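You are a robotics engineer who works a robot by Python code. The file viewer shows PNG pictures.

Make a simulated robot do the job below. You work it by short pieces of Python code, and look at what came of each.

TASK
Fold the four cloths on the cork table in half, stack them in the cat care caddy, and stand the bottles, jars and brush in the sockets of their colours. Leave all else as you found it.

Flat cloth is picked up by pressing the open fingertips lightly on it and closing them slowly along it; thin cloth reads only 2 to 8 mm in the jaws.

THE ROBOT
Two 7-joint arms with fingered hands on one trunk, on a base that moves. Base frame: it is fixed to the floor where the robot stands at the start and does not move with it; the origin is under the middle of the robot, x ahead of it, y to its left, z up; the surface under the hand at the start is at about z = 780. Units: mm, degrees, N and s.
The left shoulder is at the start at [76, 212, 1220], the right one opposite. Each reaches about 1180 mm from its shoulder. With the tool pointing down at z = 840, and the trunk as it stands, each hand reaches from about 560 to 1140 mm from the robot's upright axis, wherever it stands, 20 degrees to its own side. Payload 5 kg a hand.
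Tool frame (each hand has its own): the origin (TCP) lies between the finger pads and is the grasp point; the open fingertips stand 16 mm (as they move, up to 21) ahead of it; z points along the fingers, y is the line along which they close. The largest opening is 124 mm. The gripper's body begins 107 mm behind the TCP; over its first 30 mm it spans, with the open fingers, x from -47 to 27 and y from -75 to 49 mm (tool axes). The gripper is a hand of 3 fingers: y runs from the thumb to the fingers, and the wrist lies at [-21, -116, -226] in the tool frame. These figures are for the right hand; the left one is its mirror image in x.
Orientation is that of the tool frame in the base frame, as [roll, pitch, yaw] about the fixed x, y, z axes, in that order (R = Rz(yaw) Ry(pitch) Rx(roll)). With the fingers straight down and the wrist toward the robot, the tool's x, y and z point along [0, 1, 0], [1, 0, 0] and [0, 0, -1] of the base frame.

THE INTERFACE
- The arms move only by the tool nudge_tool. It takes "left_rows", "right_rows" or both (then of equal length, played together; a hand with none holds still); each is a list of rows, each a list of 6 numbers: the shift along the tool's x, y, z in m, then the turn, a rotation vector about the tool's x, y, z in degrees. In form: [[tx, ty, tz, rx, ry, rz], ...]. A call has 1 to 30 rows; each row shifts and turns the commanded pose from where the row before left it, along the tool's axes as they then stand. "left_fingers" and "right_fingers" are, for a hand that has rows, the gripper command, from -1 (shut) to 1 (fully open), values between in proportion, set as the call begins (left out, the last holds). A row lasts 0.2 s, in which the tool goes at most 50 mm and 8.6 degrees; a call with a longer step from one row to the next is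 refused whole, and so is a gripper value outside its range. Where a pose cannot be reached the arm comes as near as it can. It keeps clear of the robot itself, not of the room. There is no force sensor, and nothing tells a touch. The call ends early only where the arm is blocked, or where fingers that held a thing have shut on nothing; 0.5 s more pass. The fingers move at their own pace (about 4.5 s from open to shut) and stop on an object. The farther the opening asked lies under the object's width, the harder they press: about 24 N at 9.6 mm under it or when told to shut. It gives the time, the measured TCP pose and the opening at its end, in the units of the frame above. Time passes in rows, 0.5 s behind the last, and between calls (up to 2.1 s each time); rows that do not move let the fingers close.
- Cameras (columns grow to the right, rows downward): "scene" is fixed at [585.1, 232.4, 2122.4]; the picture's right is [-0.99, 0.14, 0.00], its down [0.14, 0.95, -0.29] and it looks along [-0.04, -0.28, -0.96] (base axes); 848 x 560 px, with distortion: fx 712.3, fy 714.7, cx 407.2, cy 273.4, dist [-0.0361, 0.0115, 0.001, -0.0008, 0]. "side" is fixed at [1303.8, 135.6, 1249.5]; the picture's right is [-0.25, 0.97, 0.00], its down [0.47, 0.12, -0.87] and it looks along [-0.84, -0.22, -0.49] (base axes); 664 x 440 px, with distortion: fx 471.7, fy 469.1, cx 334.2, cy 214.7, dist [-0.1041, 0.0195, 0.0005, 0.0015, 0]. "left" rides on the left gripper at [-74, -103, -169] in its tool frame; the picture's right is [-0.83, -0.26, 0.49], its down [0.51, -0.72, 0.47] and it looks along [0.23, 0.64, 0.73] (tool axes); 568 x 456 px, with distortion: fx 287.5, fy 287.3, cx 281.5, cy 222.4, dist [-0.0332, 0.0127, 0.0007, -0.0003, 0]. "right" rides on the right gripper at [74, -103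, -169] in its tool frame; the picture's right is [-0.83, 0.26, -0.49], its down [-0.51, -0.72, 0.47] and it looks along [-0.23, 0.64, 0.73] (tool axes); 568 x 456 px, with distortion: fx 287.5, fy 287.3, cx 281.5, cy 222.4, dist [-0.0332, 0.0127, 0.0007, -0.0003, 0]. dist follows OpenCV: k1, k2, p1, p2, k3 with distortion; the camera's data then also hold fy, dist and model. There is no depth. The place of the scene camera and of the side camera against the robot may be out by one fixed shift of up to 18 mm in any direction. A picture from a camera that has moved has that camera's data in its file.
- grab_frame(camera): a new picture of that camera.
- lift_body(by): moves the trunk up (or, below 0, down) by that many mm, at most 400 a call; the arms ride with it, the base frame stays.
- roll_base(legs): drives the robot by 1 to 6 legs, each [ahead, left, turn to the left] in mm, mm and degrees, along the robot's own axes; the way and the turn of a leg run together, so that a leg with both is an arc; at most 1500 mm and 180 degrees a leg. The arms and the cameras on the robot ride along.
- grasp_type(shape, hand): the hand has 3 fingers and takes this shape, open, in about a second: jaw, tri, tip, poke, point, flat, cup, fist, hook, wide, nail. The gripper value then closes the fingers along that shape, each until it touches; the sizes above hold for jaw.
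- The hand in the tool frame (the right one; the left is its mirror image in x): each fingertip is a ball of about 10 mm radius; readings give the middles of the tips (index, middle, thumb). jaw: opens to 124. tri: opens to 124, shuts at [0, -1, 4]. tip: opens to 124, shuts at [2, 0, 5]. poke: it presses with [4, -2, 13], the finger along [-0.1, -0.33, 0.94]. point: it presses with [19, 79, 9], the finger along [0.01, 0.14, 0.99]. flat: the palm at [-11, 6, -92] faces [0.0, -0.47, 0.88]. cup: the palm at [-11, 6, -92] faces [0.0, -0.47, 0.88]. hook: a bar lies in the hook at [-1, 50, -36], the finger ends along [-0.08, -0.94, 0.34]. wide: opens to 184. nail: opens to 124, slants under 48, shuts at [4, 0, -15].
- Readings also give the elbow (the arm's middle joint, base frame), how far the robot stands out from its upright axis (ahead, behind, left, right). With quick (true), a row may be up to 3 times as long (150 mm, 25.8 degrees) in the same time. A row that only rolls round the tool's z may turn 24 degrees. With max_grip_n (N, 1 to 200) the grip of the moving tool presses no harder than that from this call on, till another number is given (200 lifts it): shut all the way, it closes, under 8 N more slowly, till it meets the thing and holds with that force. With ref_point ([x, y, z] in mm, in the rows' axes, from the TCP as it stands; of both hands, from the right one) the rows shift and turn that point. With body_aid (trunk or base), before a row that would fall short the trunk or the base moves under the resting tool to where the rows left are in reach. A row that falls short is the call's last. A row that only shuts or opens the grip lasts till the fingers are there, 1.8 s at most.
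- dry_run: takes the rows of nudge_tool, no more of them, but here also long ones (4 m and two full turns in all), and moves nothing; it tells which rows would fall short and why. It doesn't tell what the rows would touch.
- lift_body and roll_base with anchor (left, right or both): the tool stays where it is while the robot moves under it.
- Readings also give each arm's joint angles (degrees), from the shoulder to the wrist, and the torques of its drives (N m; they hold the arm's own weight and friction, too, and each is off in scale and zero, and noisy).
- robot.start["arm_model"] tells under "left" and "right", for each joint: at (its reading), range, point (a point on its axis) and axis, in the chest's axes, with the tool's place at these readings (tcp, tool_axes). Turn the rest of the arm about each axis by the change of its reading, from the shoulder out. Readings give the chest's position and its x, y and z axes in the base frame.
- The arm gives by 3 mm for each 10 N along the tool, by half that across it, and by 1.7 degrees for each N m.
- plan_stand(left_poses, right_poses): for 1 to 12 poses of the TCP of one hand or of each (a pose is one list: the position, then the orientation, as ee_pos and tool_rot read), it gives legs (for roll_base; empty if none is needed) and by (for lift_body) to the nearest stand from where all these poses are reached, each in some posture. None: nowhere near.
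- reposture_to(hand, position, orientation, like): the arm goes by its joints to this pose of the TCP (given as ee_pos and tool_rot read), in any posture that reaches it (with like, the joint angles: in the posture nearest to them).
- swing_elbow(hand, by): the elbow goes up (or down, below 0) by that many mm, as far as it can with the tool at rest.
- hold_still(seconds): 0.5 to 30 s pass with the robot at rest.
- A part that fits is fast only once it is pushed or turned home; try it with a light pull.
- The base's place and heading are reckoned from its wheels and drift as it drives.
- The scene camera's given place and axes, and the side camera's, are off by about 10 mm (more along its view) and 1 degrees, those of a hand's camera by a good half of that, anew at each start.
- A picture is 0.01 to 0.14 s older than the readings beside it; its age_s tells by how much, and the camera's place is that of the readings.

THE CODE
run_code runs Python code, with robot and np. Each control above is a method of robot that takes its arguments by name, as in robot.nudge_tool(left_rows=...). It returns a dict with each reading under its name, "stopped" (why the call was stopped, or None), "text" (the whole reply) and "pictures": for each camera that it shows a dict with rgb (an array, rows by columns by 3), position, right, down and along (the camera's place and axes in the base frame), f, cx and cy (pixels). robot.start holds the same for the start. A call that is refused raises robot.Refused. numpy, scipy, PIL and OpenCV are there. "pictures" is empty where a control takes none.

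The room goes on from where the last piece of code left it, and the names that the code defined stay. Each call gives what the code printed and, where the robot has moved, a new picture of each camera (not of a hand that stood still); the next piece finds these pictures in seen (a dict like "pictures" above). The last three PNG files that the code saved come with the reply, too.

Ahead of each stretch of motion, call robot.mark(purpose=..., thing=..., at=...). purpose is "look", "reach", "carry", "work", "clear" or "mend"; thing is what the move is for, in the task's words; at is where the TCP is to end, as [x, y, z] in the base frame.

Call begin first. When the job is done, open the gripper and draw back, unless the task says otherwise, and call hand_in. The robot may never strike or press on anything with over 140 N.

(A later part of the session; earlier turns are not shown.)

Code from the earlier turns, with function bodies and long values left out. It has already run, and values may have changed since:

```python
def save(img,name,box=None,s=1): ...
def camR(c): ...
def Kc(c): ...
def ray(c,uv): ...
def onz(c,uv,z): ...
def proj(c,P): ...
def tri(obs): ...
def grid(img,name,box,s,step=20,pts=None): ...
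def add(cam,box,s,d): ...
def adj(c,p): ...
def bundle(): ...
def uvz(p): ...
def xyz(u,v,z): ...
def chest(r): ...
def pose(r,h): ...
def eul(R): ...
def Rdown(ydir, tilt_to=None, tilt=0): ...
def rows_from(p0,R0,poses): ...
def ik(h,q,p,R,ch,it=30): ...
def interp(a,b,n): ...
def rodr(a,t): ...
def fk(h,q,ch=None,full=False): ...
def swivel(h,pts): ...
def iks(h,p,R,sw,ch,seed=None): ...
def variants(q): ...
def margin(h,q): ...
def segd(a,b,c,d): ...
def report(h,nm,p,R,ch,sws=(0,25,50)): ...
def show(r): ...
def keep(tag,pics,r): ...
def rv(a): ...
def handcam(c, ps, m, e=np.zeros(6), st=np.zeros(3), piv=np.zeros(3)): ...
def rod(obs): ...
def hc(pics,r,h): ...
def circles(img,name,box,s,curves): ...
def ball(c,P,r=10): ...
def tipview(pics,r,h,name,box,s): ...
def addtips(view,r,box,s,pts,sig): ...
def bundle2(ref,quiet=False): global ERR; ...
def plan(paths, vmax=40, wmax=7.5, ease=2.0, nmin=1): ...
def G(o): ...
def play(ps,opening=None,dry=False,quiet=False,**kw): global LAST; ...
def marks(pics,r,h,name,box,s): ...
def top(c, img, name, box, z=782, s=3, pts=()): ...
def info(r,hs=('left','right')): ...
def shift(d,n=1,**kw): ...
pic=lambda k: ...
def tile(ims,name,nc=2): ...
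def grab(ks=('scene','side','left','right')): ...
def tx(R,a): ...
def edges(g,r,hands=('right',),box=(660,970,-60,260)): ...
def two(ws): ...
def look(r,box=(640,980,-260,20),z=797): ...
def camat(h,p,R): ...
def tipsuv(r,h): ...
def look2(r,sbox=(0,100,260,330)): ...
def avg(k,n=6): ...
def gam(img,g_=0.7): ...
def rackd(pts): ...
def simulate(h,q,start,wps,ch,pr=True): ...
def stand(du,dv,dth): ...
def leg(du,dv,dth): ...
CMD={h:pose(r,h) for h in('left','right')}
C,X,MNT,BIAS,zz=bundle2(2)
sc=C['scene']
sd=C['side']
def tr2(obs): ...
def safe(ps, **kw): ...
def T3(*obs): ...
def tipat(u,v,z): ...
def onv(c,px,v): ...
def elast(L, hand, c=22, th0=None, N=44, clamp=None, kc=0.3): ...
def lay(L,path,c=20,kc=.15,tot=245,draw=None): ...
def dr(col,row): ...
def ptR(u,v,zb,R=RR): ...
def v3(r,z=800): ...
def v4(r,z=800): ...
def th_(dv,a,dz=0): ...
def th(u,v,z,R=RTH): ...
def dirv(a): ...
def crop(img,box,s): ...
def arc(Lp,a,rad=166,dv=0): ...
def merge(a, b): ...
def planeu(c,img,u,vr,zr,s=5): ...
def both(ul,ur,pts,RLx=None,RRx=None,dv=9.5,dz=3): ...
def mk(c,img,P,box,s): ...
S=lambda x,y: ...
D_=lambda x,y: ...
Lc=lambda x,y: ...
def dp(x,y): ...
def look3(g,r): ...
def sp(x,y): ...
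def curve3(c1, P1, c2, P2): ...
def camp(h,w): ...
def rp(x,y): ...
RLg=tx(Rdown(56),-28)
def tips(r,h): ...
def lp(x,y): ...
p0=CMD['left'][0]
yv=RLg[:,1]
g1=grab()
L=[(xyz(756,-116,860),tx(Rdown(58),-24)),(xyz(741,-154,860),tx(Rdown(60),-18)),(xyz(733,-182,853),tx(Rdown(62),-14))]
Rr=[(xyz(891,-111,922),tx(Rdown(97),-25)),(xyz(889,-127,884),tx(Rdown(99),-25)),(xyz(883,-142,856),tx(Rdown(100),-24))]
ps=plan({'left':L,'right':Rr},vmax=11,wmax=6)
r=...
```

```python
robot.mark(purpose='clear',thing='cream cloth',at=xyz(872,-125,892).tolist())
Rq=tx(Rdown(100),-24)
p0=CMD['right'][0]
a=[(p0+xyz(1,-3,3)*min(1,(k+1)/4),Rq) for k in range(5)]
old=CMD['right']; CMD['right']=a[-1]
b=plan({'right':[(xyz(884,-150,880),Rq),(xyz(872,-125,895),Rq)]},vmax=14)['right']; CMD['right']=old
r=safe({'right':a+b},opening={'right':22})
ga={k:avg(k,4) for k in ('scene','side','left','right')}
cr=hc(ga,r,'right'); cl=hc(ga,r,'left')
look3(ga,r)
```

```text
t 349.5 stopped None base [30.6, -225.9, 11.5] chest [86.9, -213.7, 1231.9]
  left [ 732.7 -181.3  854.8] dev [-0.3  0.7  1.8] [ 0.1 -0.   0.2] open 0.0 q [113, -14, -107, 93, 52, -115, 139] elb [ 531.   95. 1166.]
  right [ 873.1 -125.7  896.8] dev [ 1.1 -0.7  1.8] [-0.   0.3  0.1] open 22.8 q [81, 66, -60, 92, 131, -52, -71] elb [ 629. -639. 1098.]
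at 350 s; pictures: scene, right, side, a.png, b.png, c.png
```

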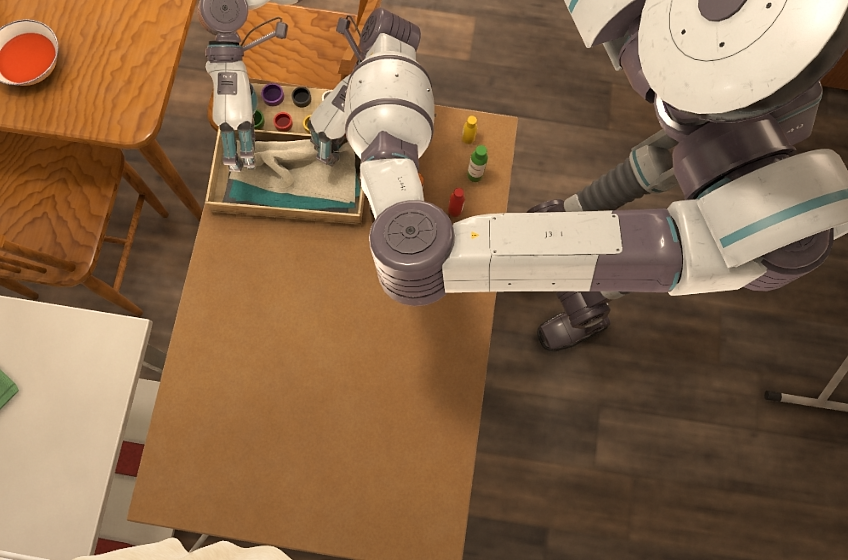

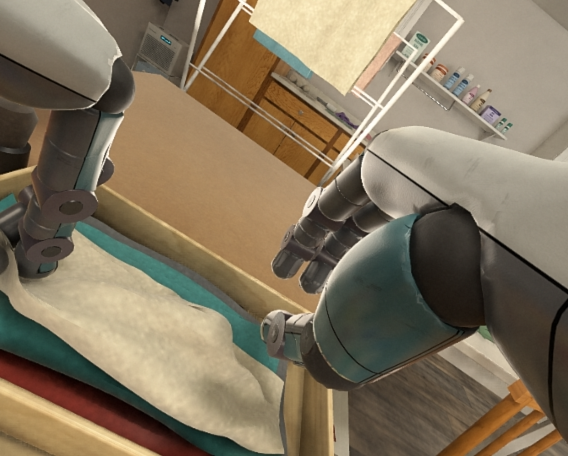

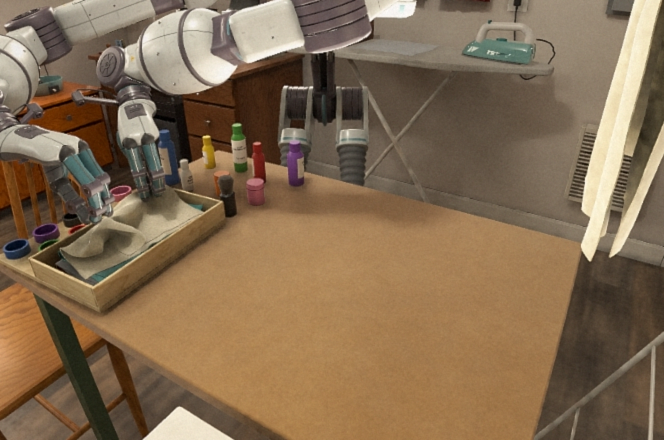

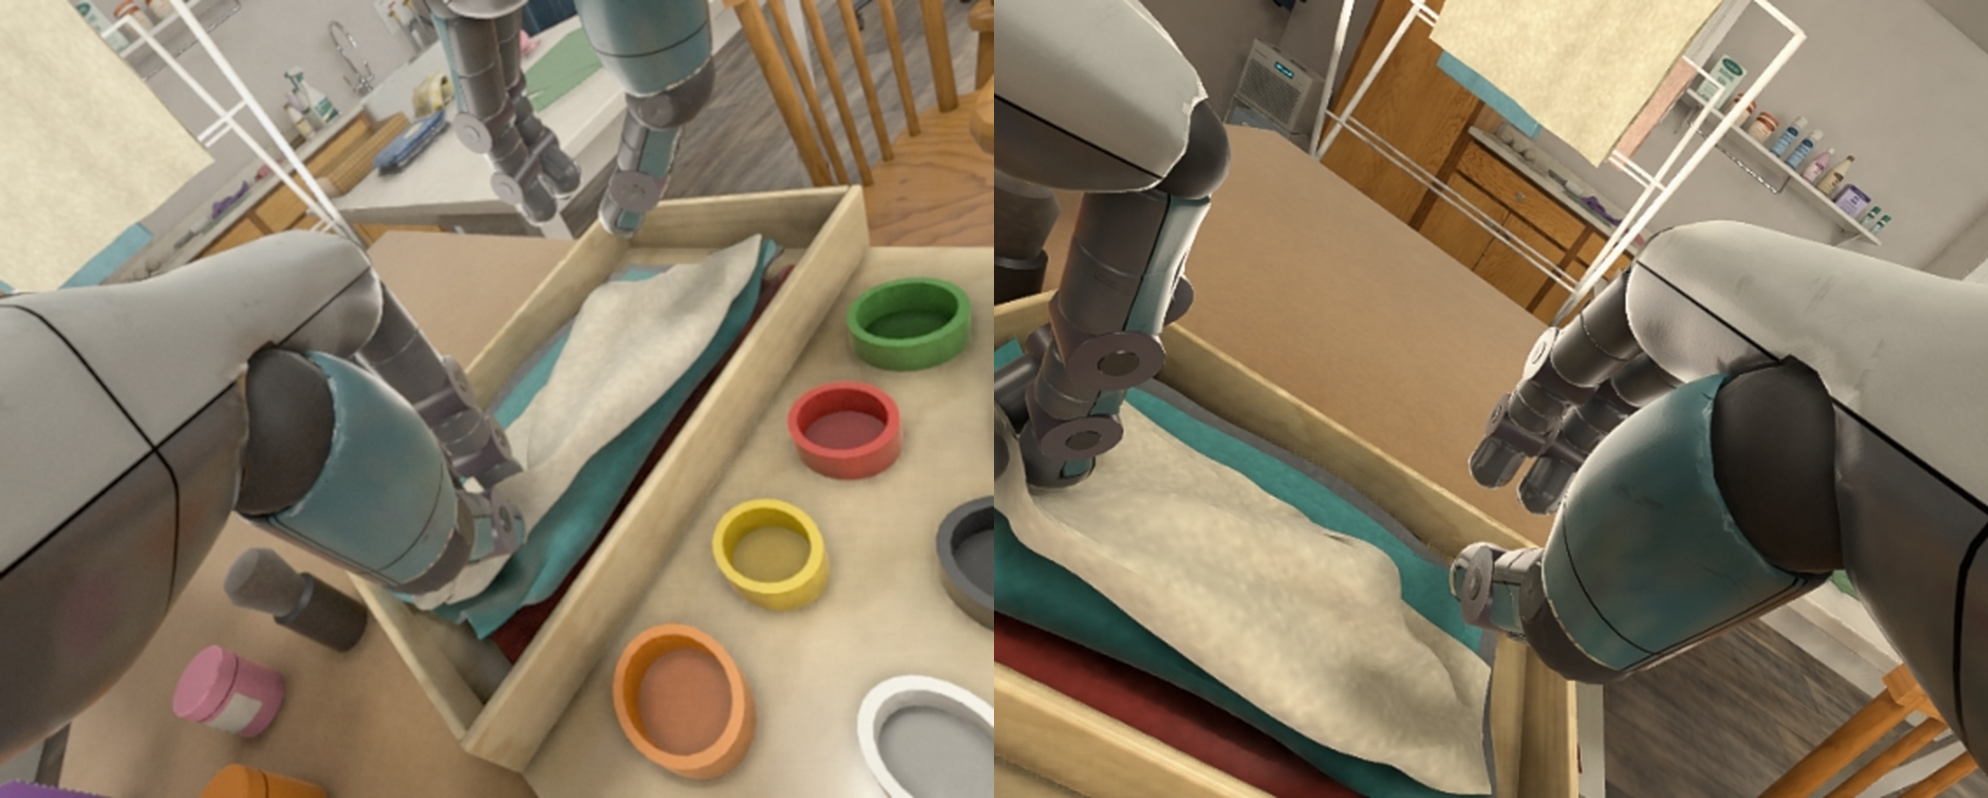

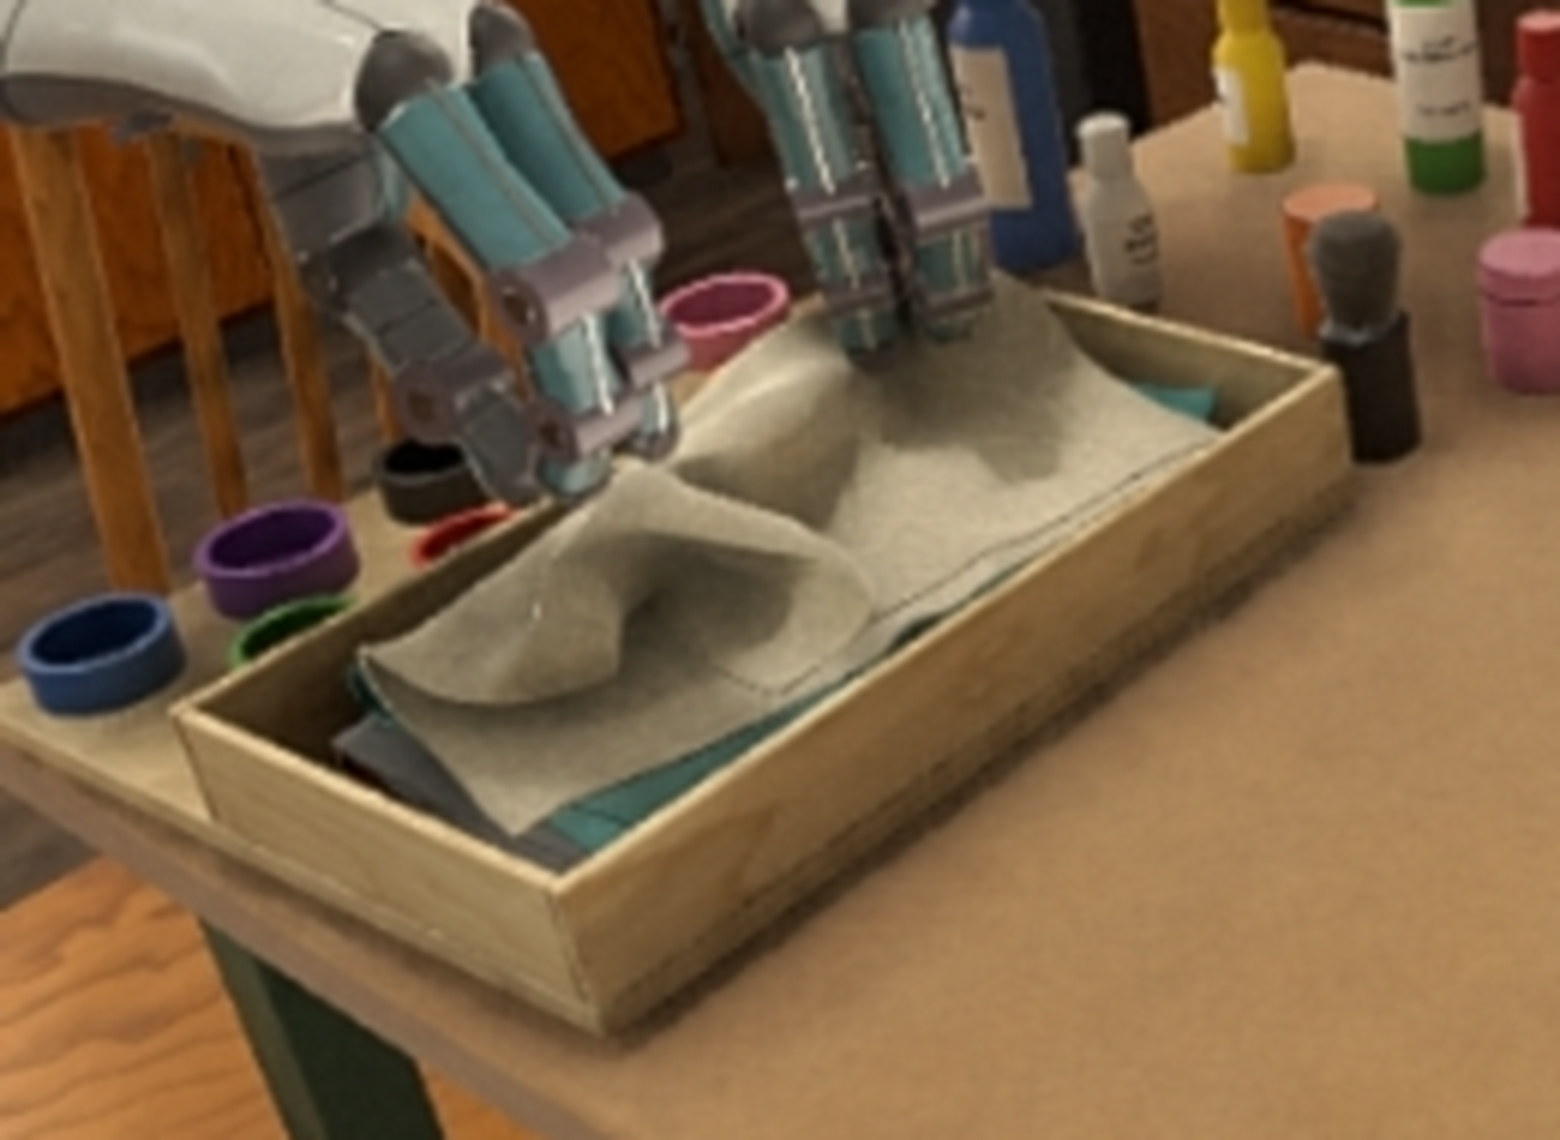

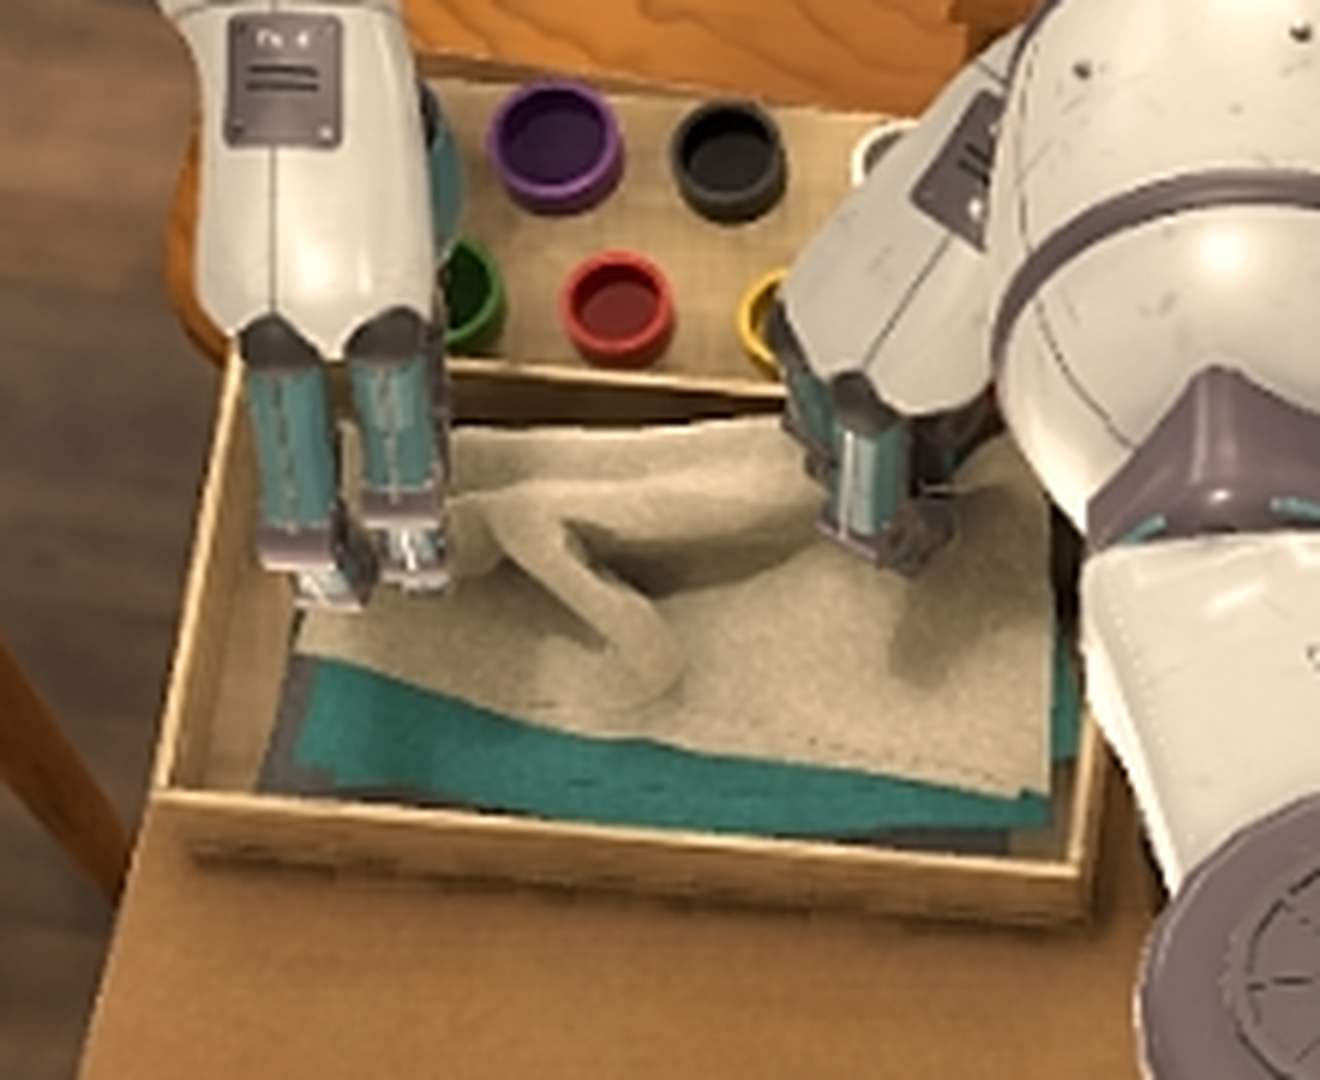

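```python
def dp(x,y): return (0+(x+.5)/6-.5,140+(y+.5)/6-.5)
print('top corner',T3((sc,sp(562,706)),(sd,dp(772,695))))
print('bottom corner',T3((sc,sp(297,650)),(sd,dp(515,836))))
print('ridge tail',T3((sc,sp(675,670)),(sd,dp(865,590))))
print('ridge head',T3((sc,sp(530,495)),(sd,dp(635,470))))
gs=avg('scene',10); gd=avg('side',10)
def enh(img): return np.clip((img.astype(float)-70)*1.9,0,255).astype(np.uint8)
b_=(780,960,-220,-50)
tile([top(sc,enh(gs['rgb']),None,b_,z=810,s=5.5),top(sd,enh(gd['rgb']),None,b_,z=810,s=5.5),top(cr,enh(ga['right']['rgb']),None,b_,z=810,s=5.5),top(cl,enh(gam(ga['left']['rgb'])),None,b_,z=810,s=5.5)],'a.png')
```

```text
top corner (array([ 839.8, -110.9,  796.4]), [4.0, 4.0])
bottom corner (array([ 925.6, -110.5,  803. ]), [0.5, 0.5])
ridge tail (array([ 800.4, -121.7,  807.8]), [0.1, 0.1])
ridge head (array([ 845.1, -149.8,  862.4]), [0.9, 0.9])
at 350 s; pictures: a.png
```

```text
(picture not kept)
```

```python
print({k:uvz(v).round(0).tolist() for k,v in X.items() if k[:2]=='K_'})
robot.mark(purpose='mend',thing='cream cloth',at=xyz(908,-120,830).tolist())
r=robot.grasp_type(shape='poke',hand='right'); LAST=r
info(r,('right',)); print(tips(r,'right'))
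g=grab(); look3(g,r)
```

```text
{'K_creamFL': [931.0, 506.0, 782.0], 'K_creamFR': [929.0, 259.0, 783.0], 'K_creamNL': [681.0, 511.0, 782.0], 'K_creamNR': [679.0, 264.0, 782.0], 'K_grayFL': [646.0, 225.0, 783.0], 'K_grayFR': [643.0, -21.0, 782.0], 'K_grayNL': [397.0, 231.0, 782.0], 'K_grayNR': [394.0, -15.0, 782.0], 'K_redFL': [933.0, 228.0, 783.0], 'K_redFR': [931.0, -18.0, 782.0], 'K_redNL': [684.0, 234.0, 783.0], 'K_redNR': [681.0, -13.0, 783.0], 'K_tealFL': [643.0, 504.0, 782.0], 'K_tealFR': [642.0, 257.0, 782.0], 'K_tealNL': [393.0, 508.0, 782.0], 'K_tealNR': [393.0, 263.0, 781.0]}
  right cmd z 895.0 dev [ 1.1 -0.7  1.6] rot [-0.1  0.3  0. ] op 0.0 [[4.5, -2.0, 3.2], [-13.0, -4.2, -51.0], [22.3, 4.6, -43.3]] [27.19, 17.58, 16.92, 6.17, 1.55, 0.38, 0.25]
[[868.7, -127.0, 892.9], [890.5, -147.7, 941.4], [853.7, -142.9, 938.1]]
at 351 s; pictures: scene, right, side, a.png, b.png, c.png
```

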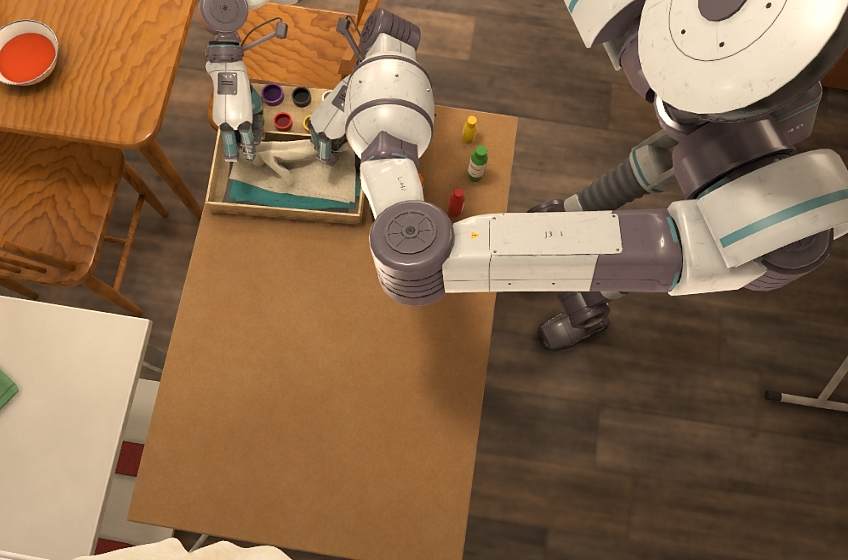

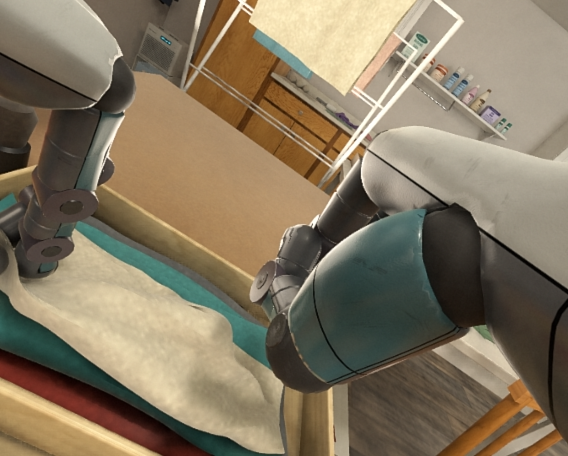

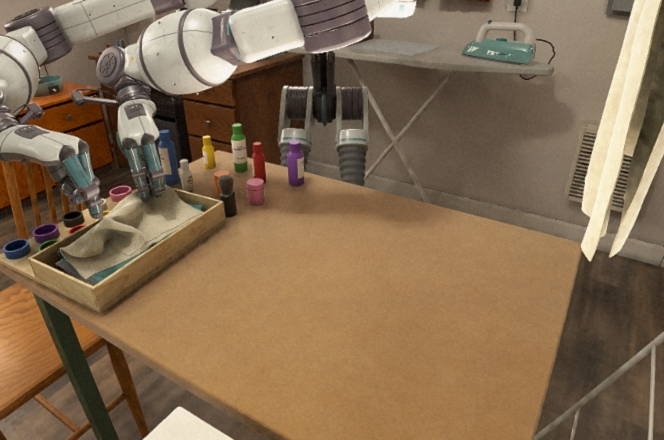

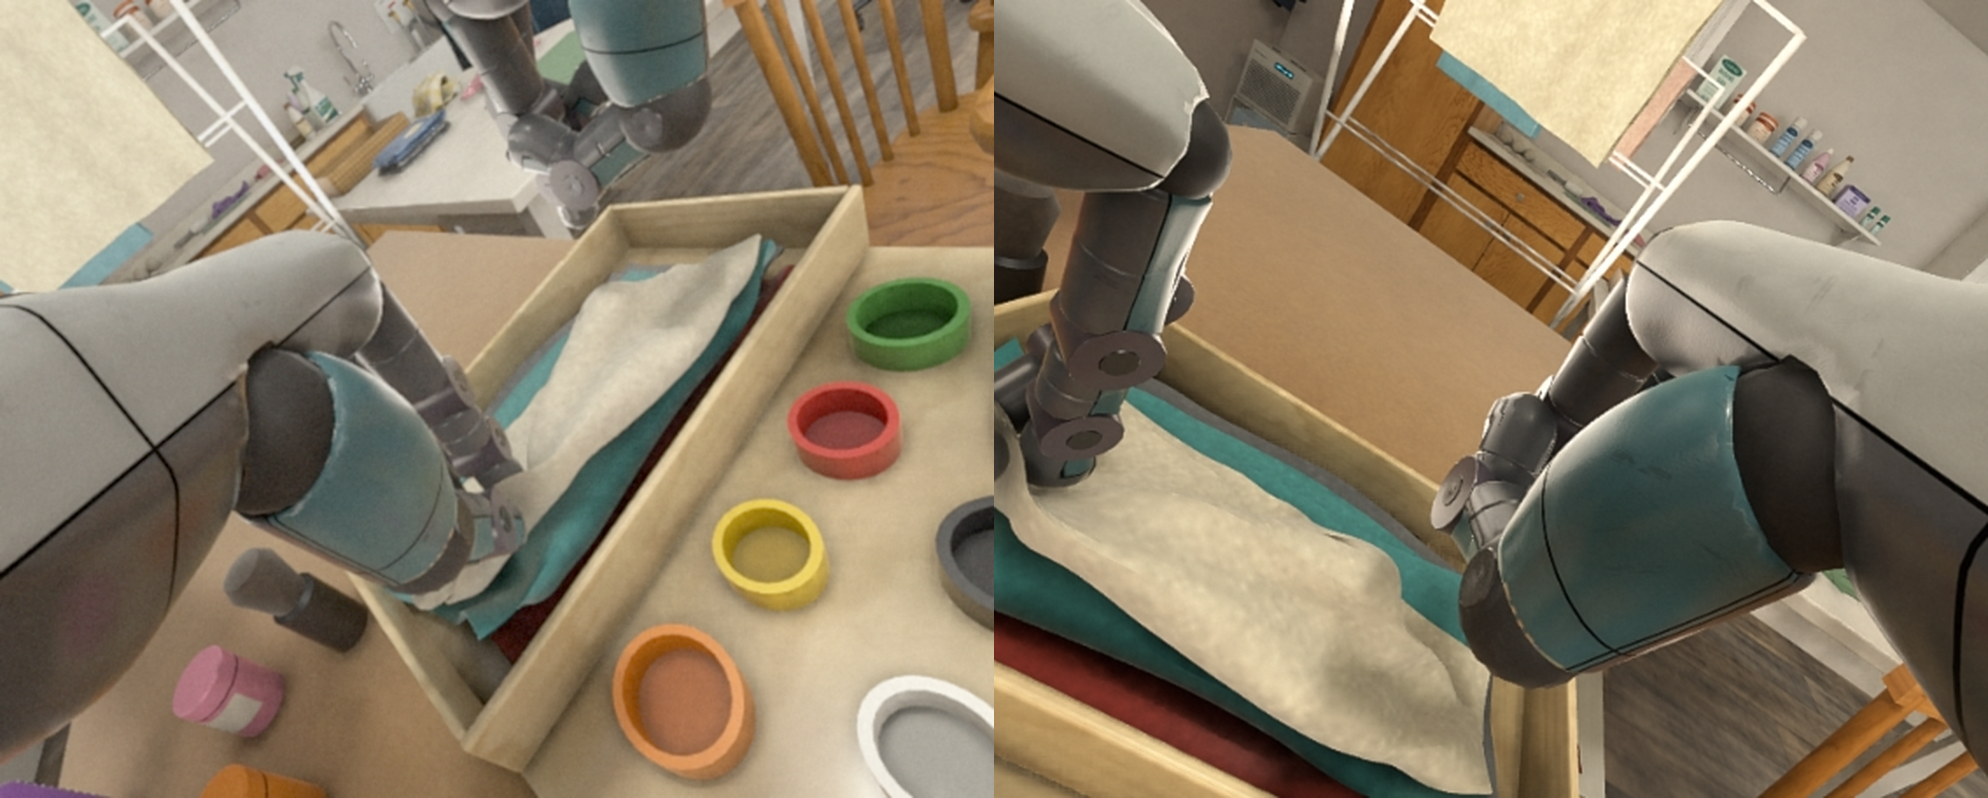

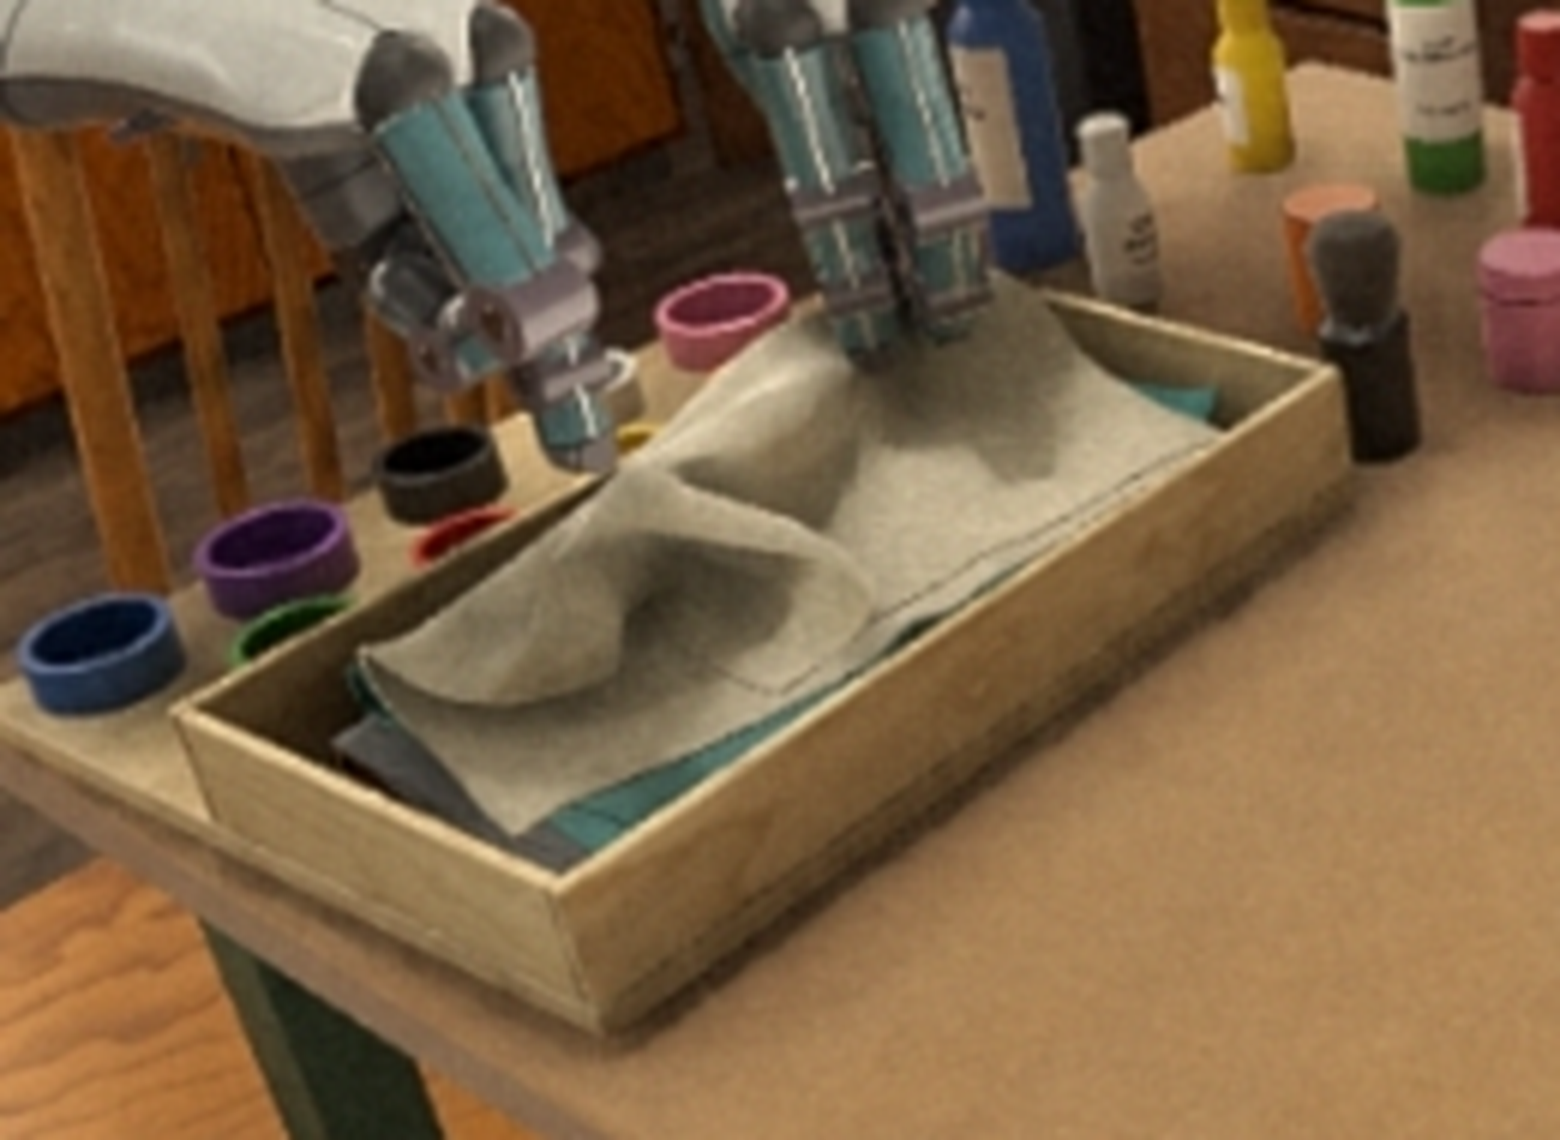

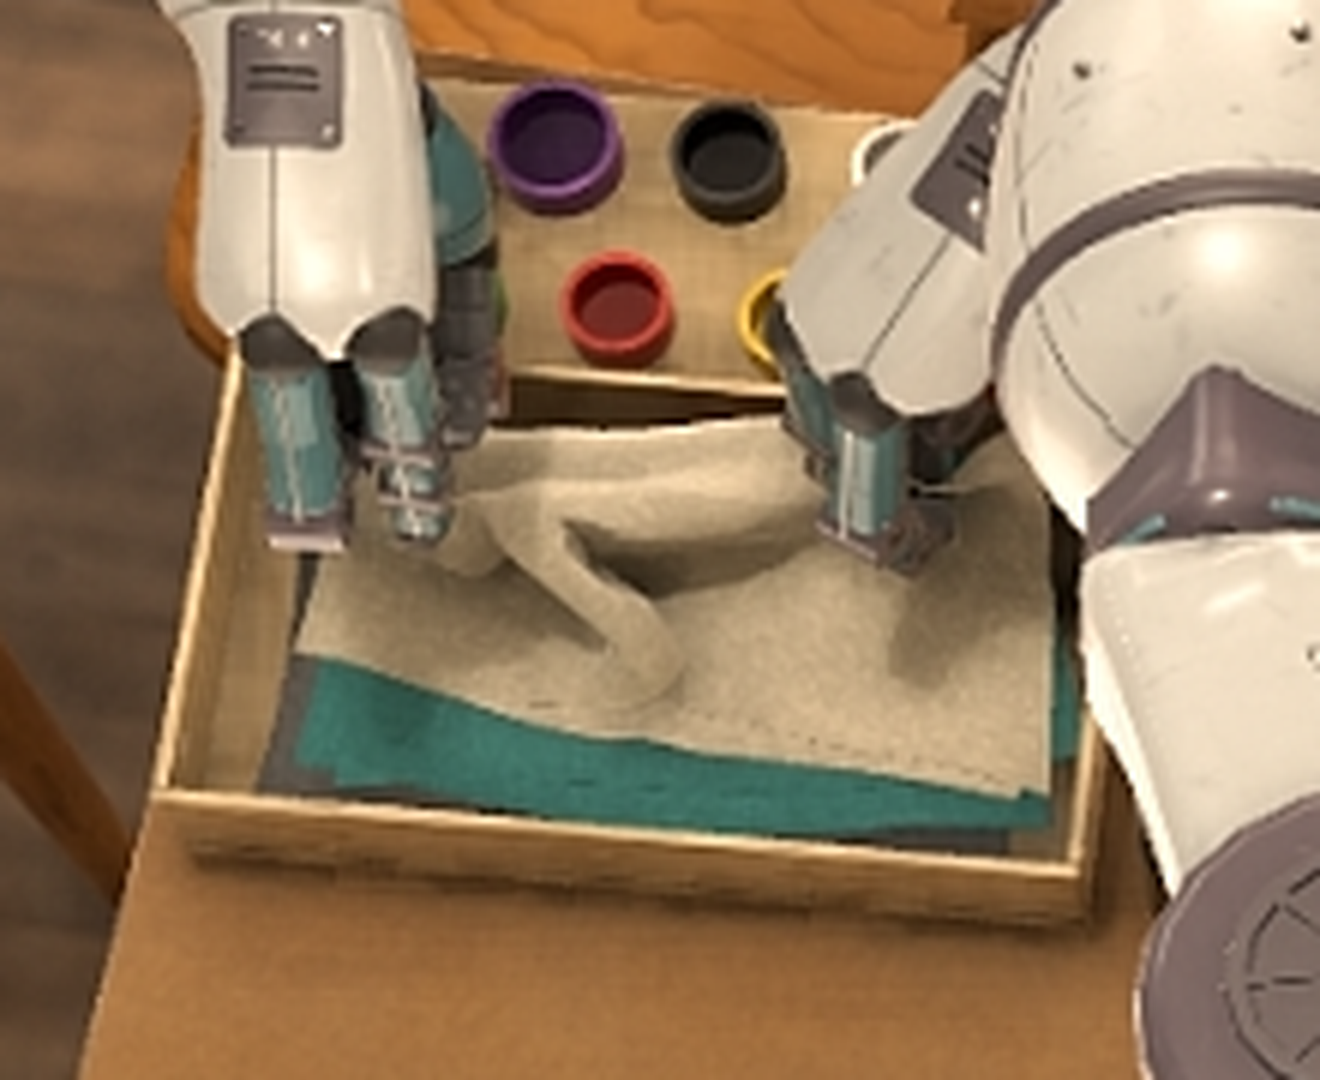

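```python
Rp=tx(Rdown(97),-14); TB=np.array([4.5,-2,3.2])
def tipto(u,v,zb,R=None):
    R=Rp if R is None else R
    return (xyz(u-1.9,v+2.5,zb+10+.5)-R@TB,R)
ps=plan({'right':[tipto(900,-117,850),tipto(908,-119,822),tipto(908,-120,806)]},vmax=16)
r=play(ps,quiet=True); info(r,('right',))
base=uvz(pose(r,'right')[0]-CMD['right'][0])[2]; t0=np.array(r['right_fingertips'][0])
zb=806
while zb>799:
    zb-=1.5
    r=play({'right':[tipto(908,-120,zb)]},quiet=True); print(zb,end=' '); info(r,('right',))
    if uvz(pose(r,'right')[0]-CMD['right'][0])[2]-base>0.6 or np.linalg.norm(np.array(r['right_fingertips'][0])-t0)>0.7: break
g=grab(); look3(g,r)
```

```text
right cmd z 820.1 dev [ 0.7 -0.2  1.9] rot [-0.3  0.5  0.1] op 0.0 [[4.1, 1.4, 4.1], [-13.3, -3.9, -56.5], [9.0, -3.5, -49.0]] [30.48, 15.59, 16.76, 6.38, 1.26, 0.49, 0.22]
804.5   right cmd z 818.6 dev [ 0.8 -0.1  2.3] rot [-0.3  0.4  0.1] op 0.0 [[4.1, 1.4, 4.1], [-13.3, -3.9, -56.5], [9.0, -3.5, -49.0]] [30.84, 15.92, 16.51, 6.33, 1.37, 0.49, 0.27]
803.0   right cmd z 817.1 dev [ 0.8 -0.3  1.9] rot [-0.3  0.4  0.1] op 0.0 [[4.1, 1.4, 4.1], [-13.3, -3.9, -56.5], [9.0, -3.5, -49.0]] [30.55, 15.79, 16.81, 6.4, 1.37, 0.46, 0.19]
801.5   right cmd z 815.6 dev [0.6 0.1 1.6] rot [-0.3  0.4  0.1] op 0.0 [[4.1, 1.4, 4.1], [-13.3, -3.9, -56.5], [9.0, -3.5, -49.0]] [30.56, 16.04, 15.74, 6.49, 1.21, 0.33, 0.25]
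800.0   right cmd z 814.1 dev [ 0.7 -0.4  2.3] rot [-0.3  0.4  0.1] op 0.0 [[3.9, 0.5, 3.8], [-13.3, -3.9, -56.5], [8.8, -6.2, -49.0]] [29.82, 15.39, 15.74, 6.37, 1.21, 0.38, 0.17]
at 355 s; pictures: scene, right, side, a.png, b.png, c.png
```

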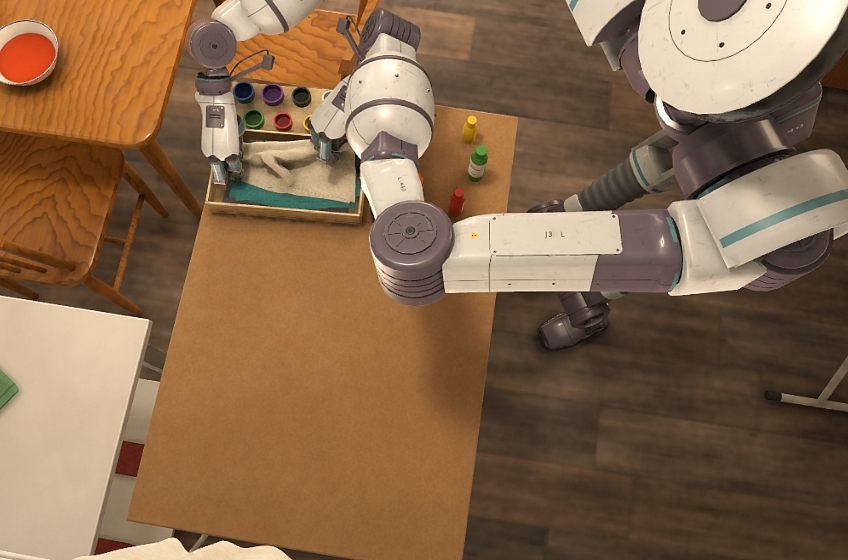

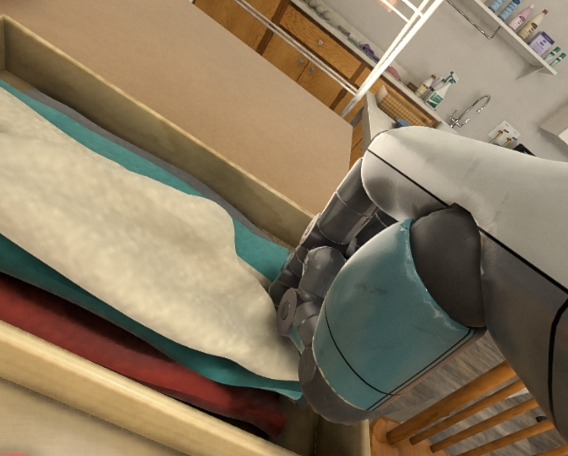

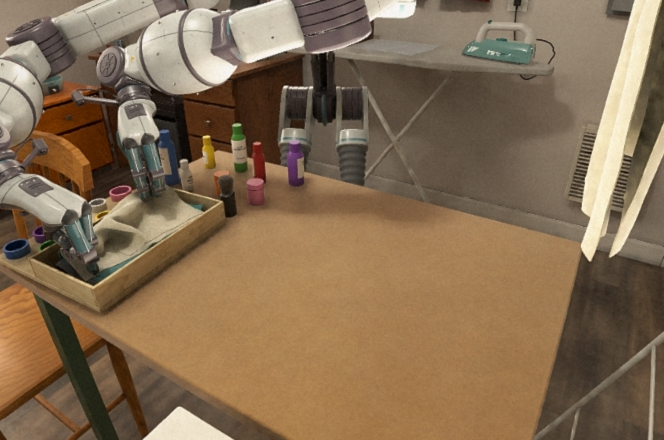

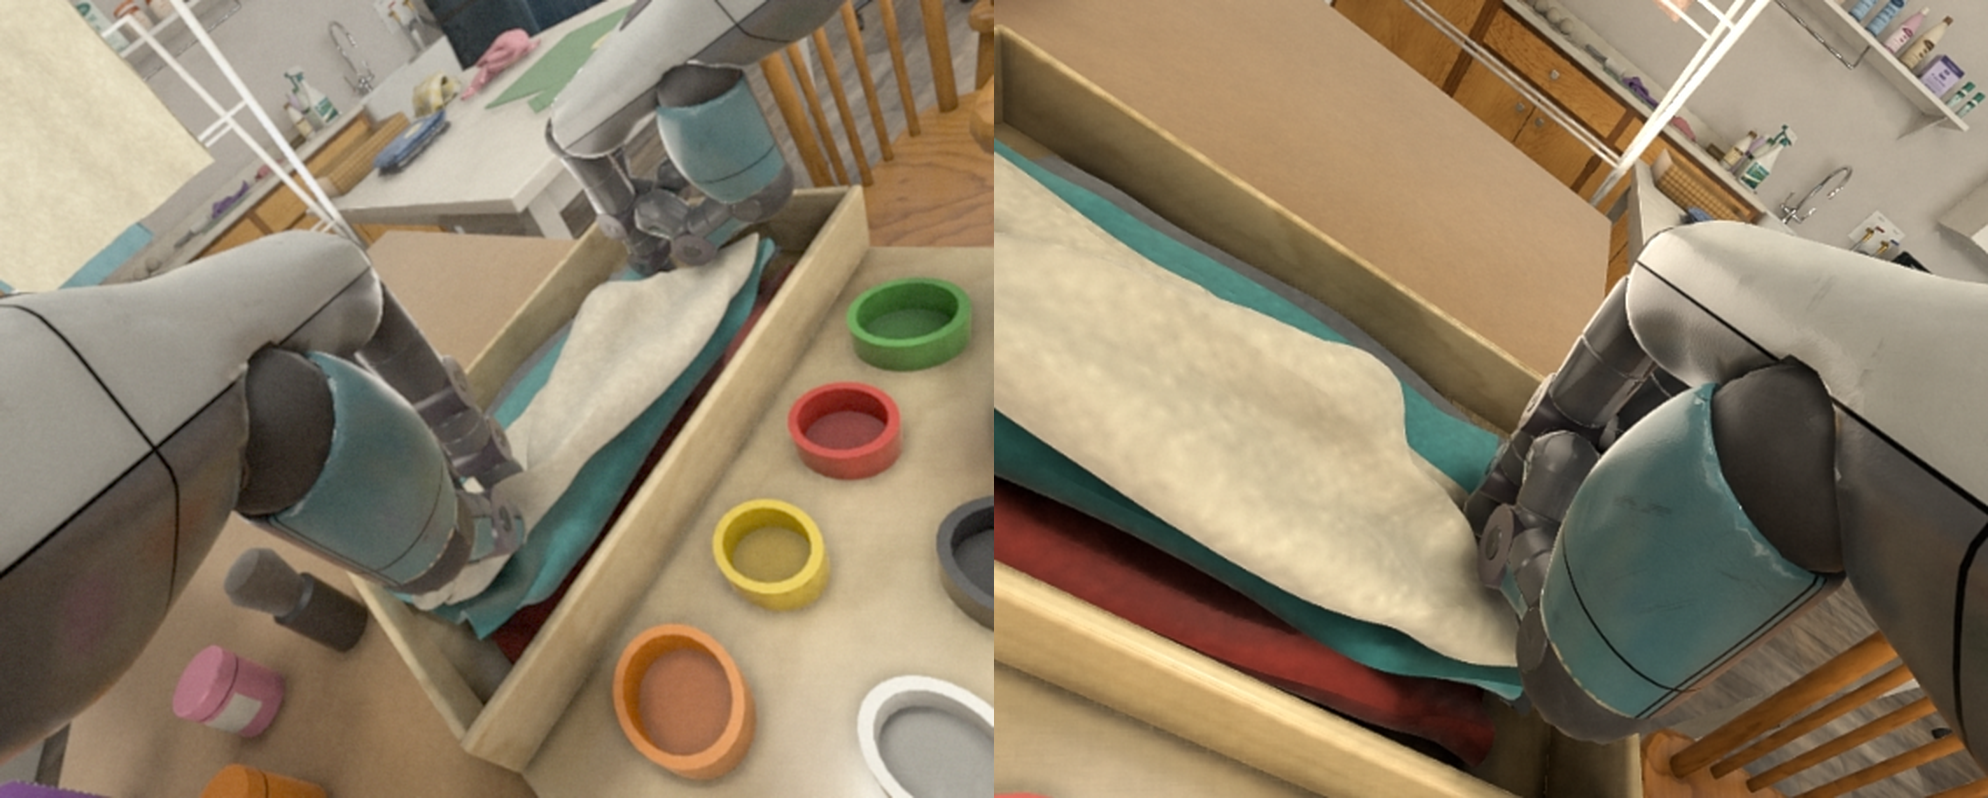

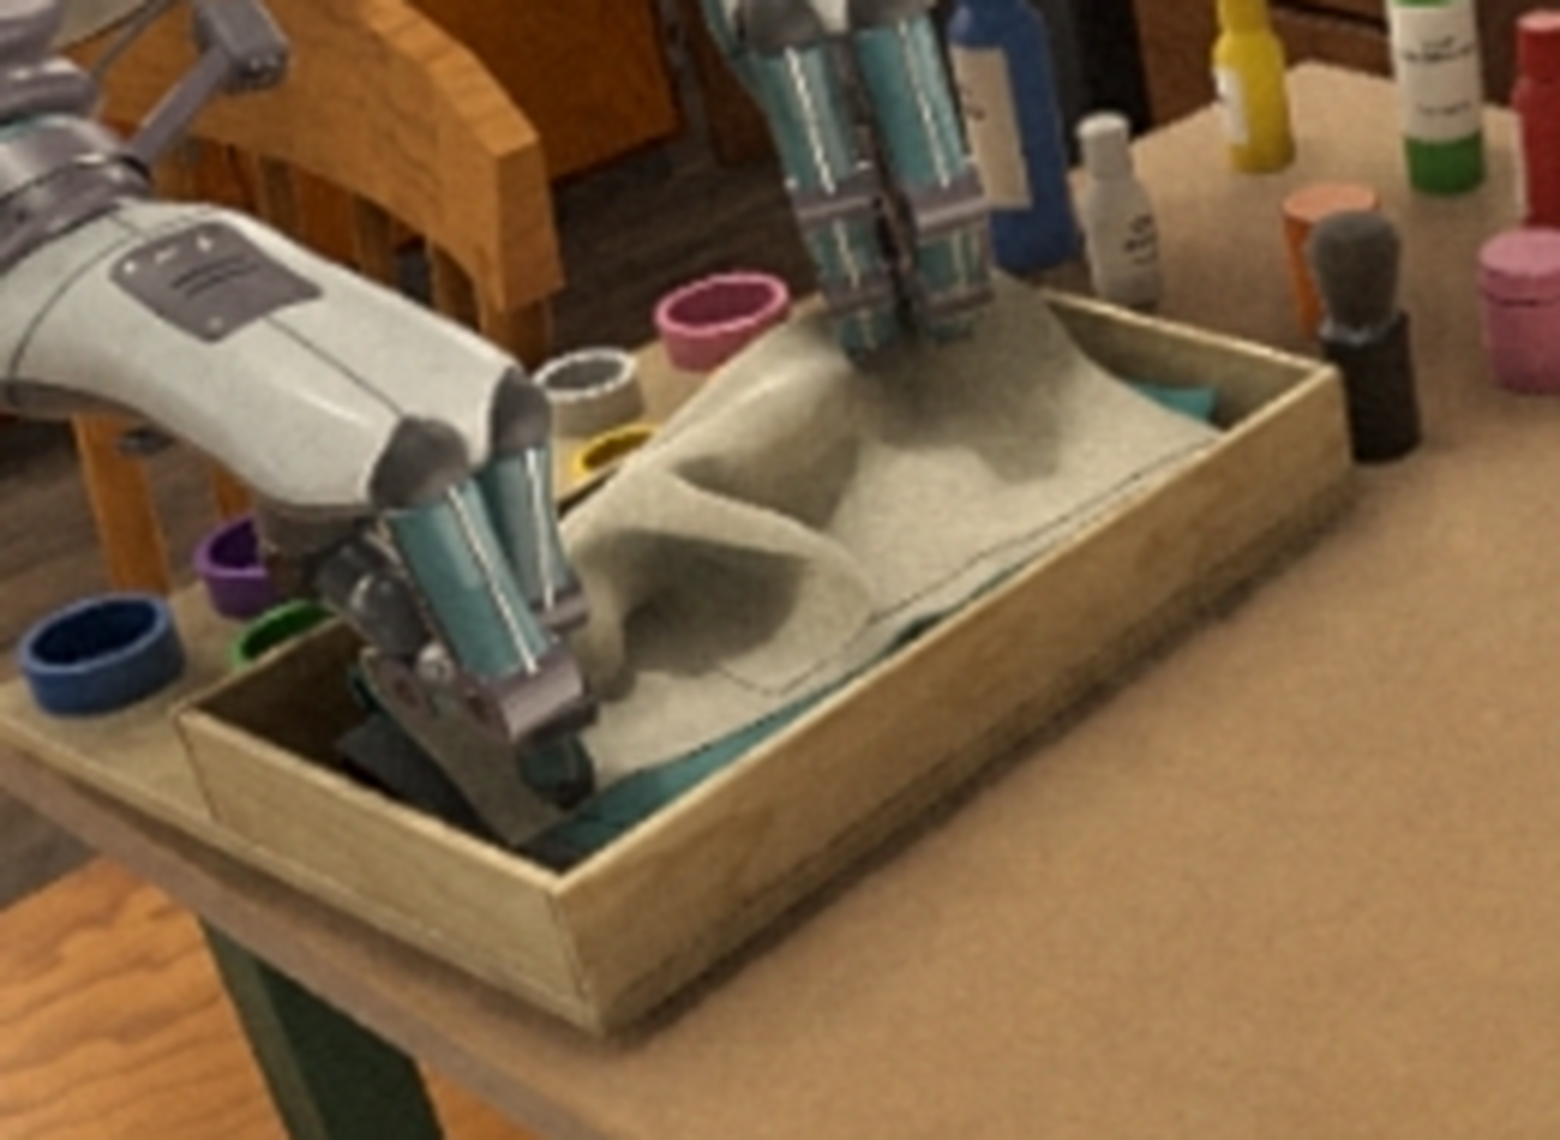

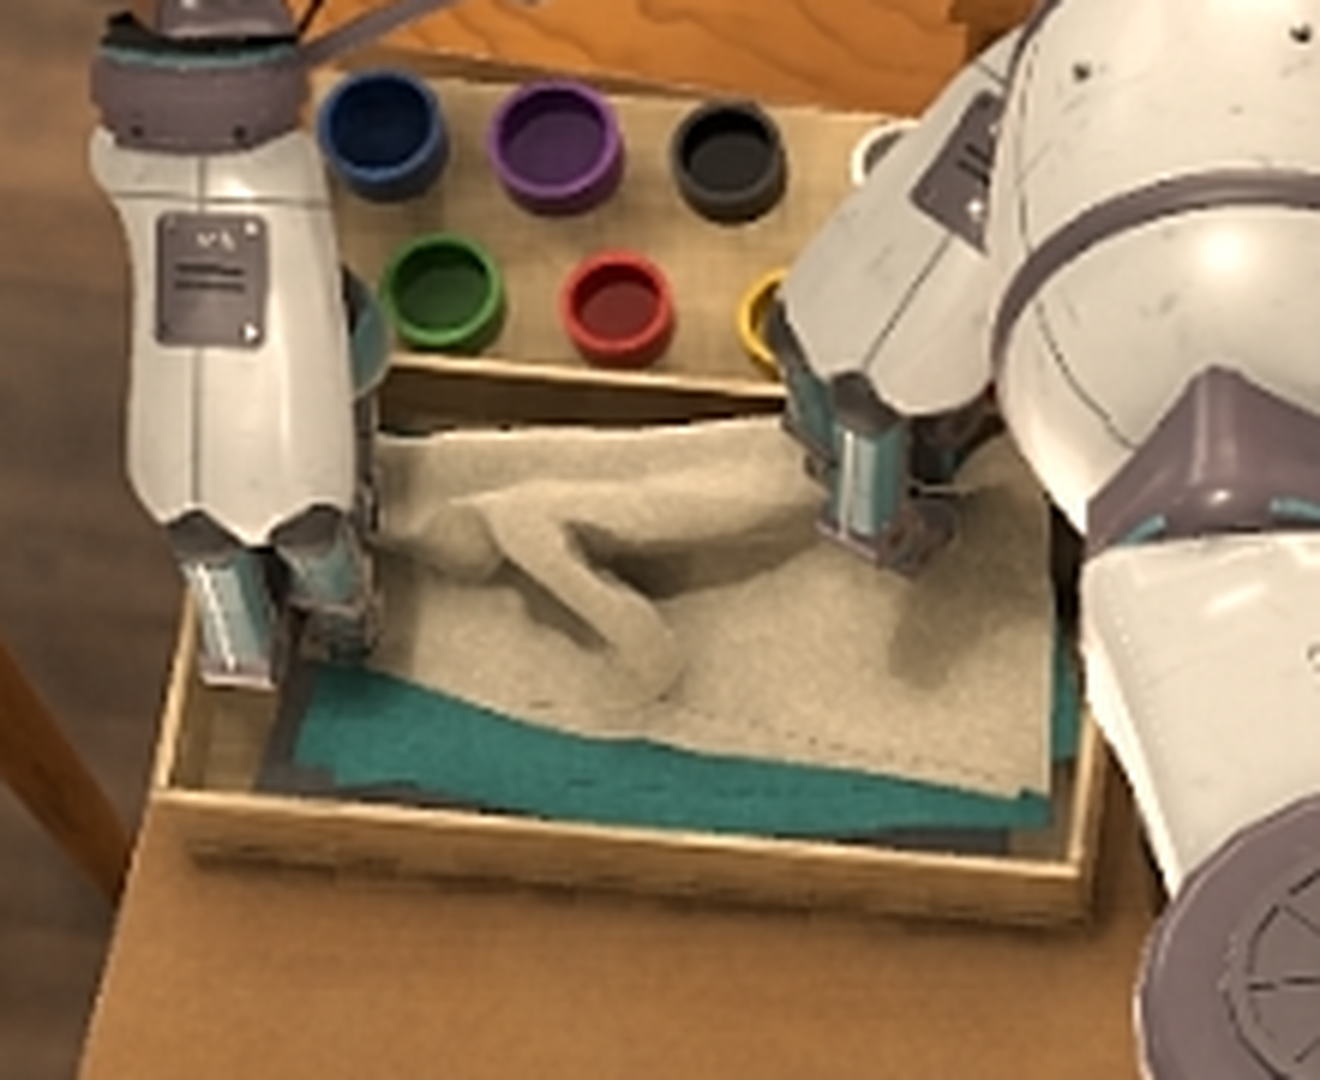

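```python
robot.mark(purpose='mend',thing='cream cloth',at=tipto(907,-84,799)[0].tolist())
ps=plan({'right':[tipto(907.5,-102,799.3)]},vmax=5,ease=1)
r=play(ps,quiet=True); info(r,('right',))
def look2(r):
    g={k:avg(k,4) for k in ('scene','side','left','right')}
    tile([crop(g['side']['rgb'],(20,190,190,320),5.8),crop(g['scene']['rgb'],(195,115,375,235),5.5)],'a.png')
    tile([crop(gam(g['left']['rgb']),(270,80,470,260),4.9),crop(g['right']['rgb'],(100,160,400,440),3.2)],'b.png')
    return g
g=look2(r)
```

```text
right cmd z 813.4 dev [ 0.  -0.3  2. ] rot [-0.3  0.5  0.1] op 0.0 [[4.8, -0.5, 4.5], [-13.3, -3.9, -56.5], [8.8, -6.2, -49.0]] [30.0, 14.87, 15.67, 6.36, 1.02, 0.39, 0.29]
at 357 s; pictures: scene, right, side, a.png, b.png
```

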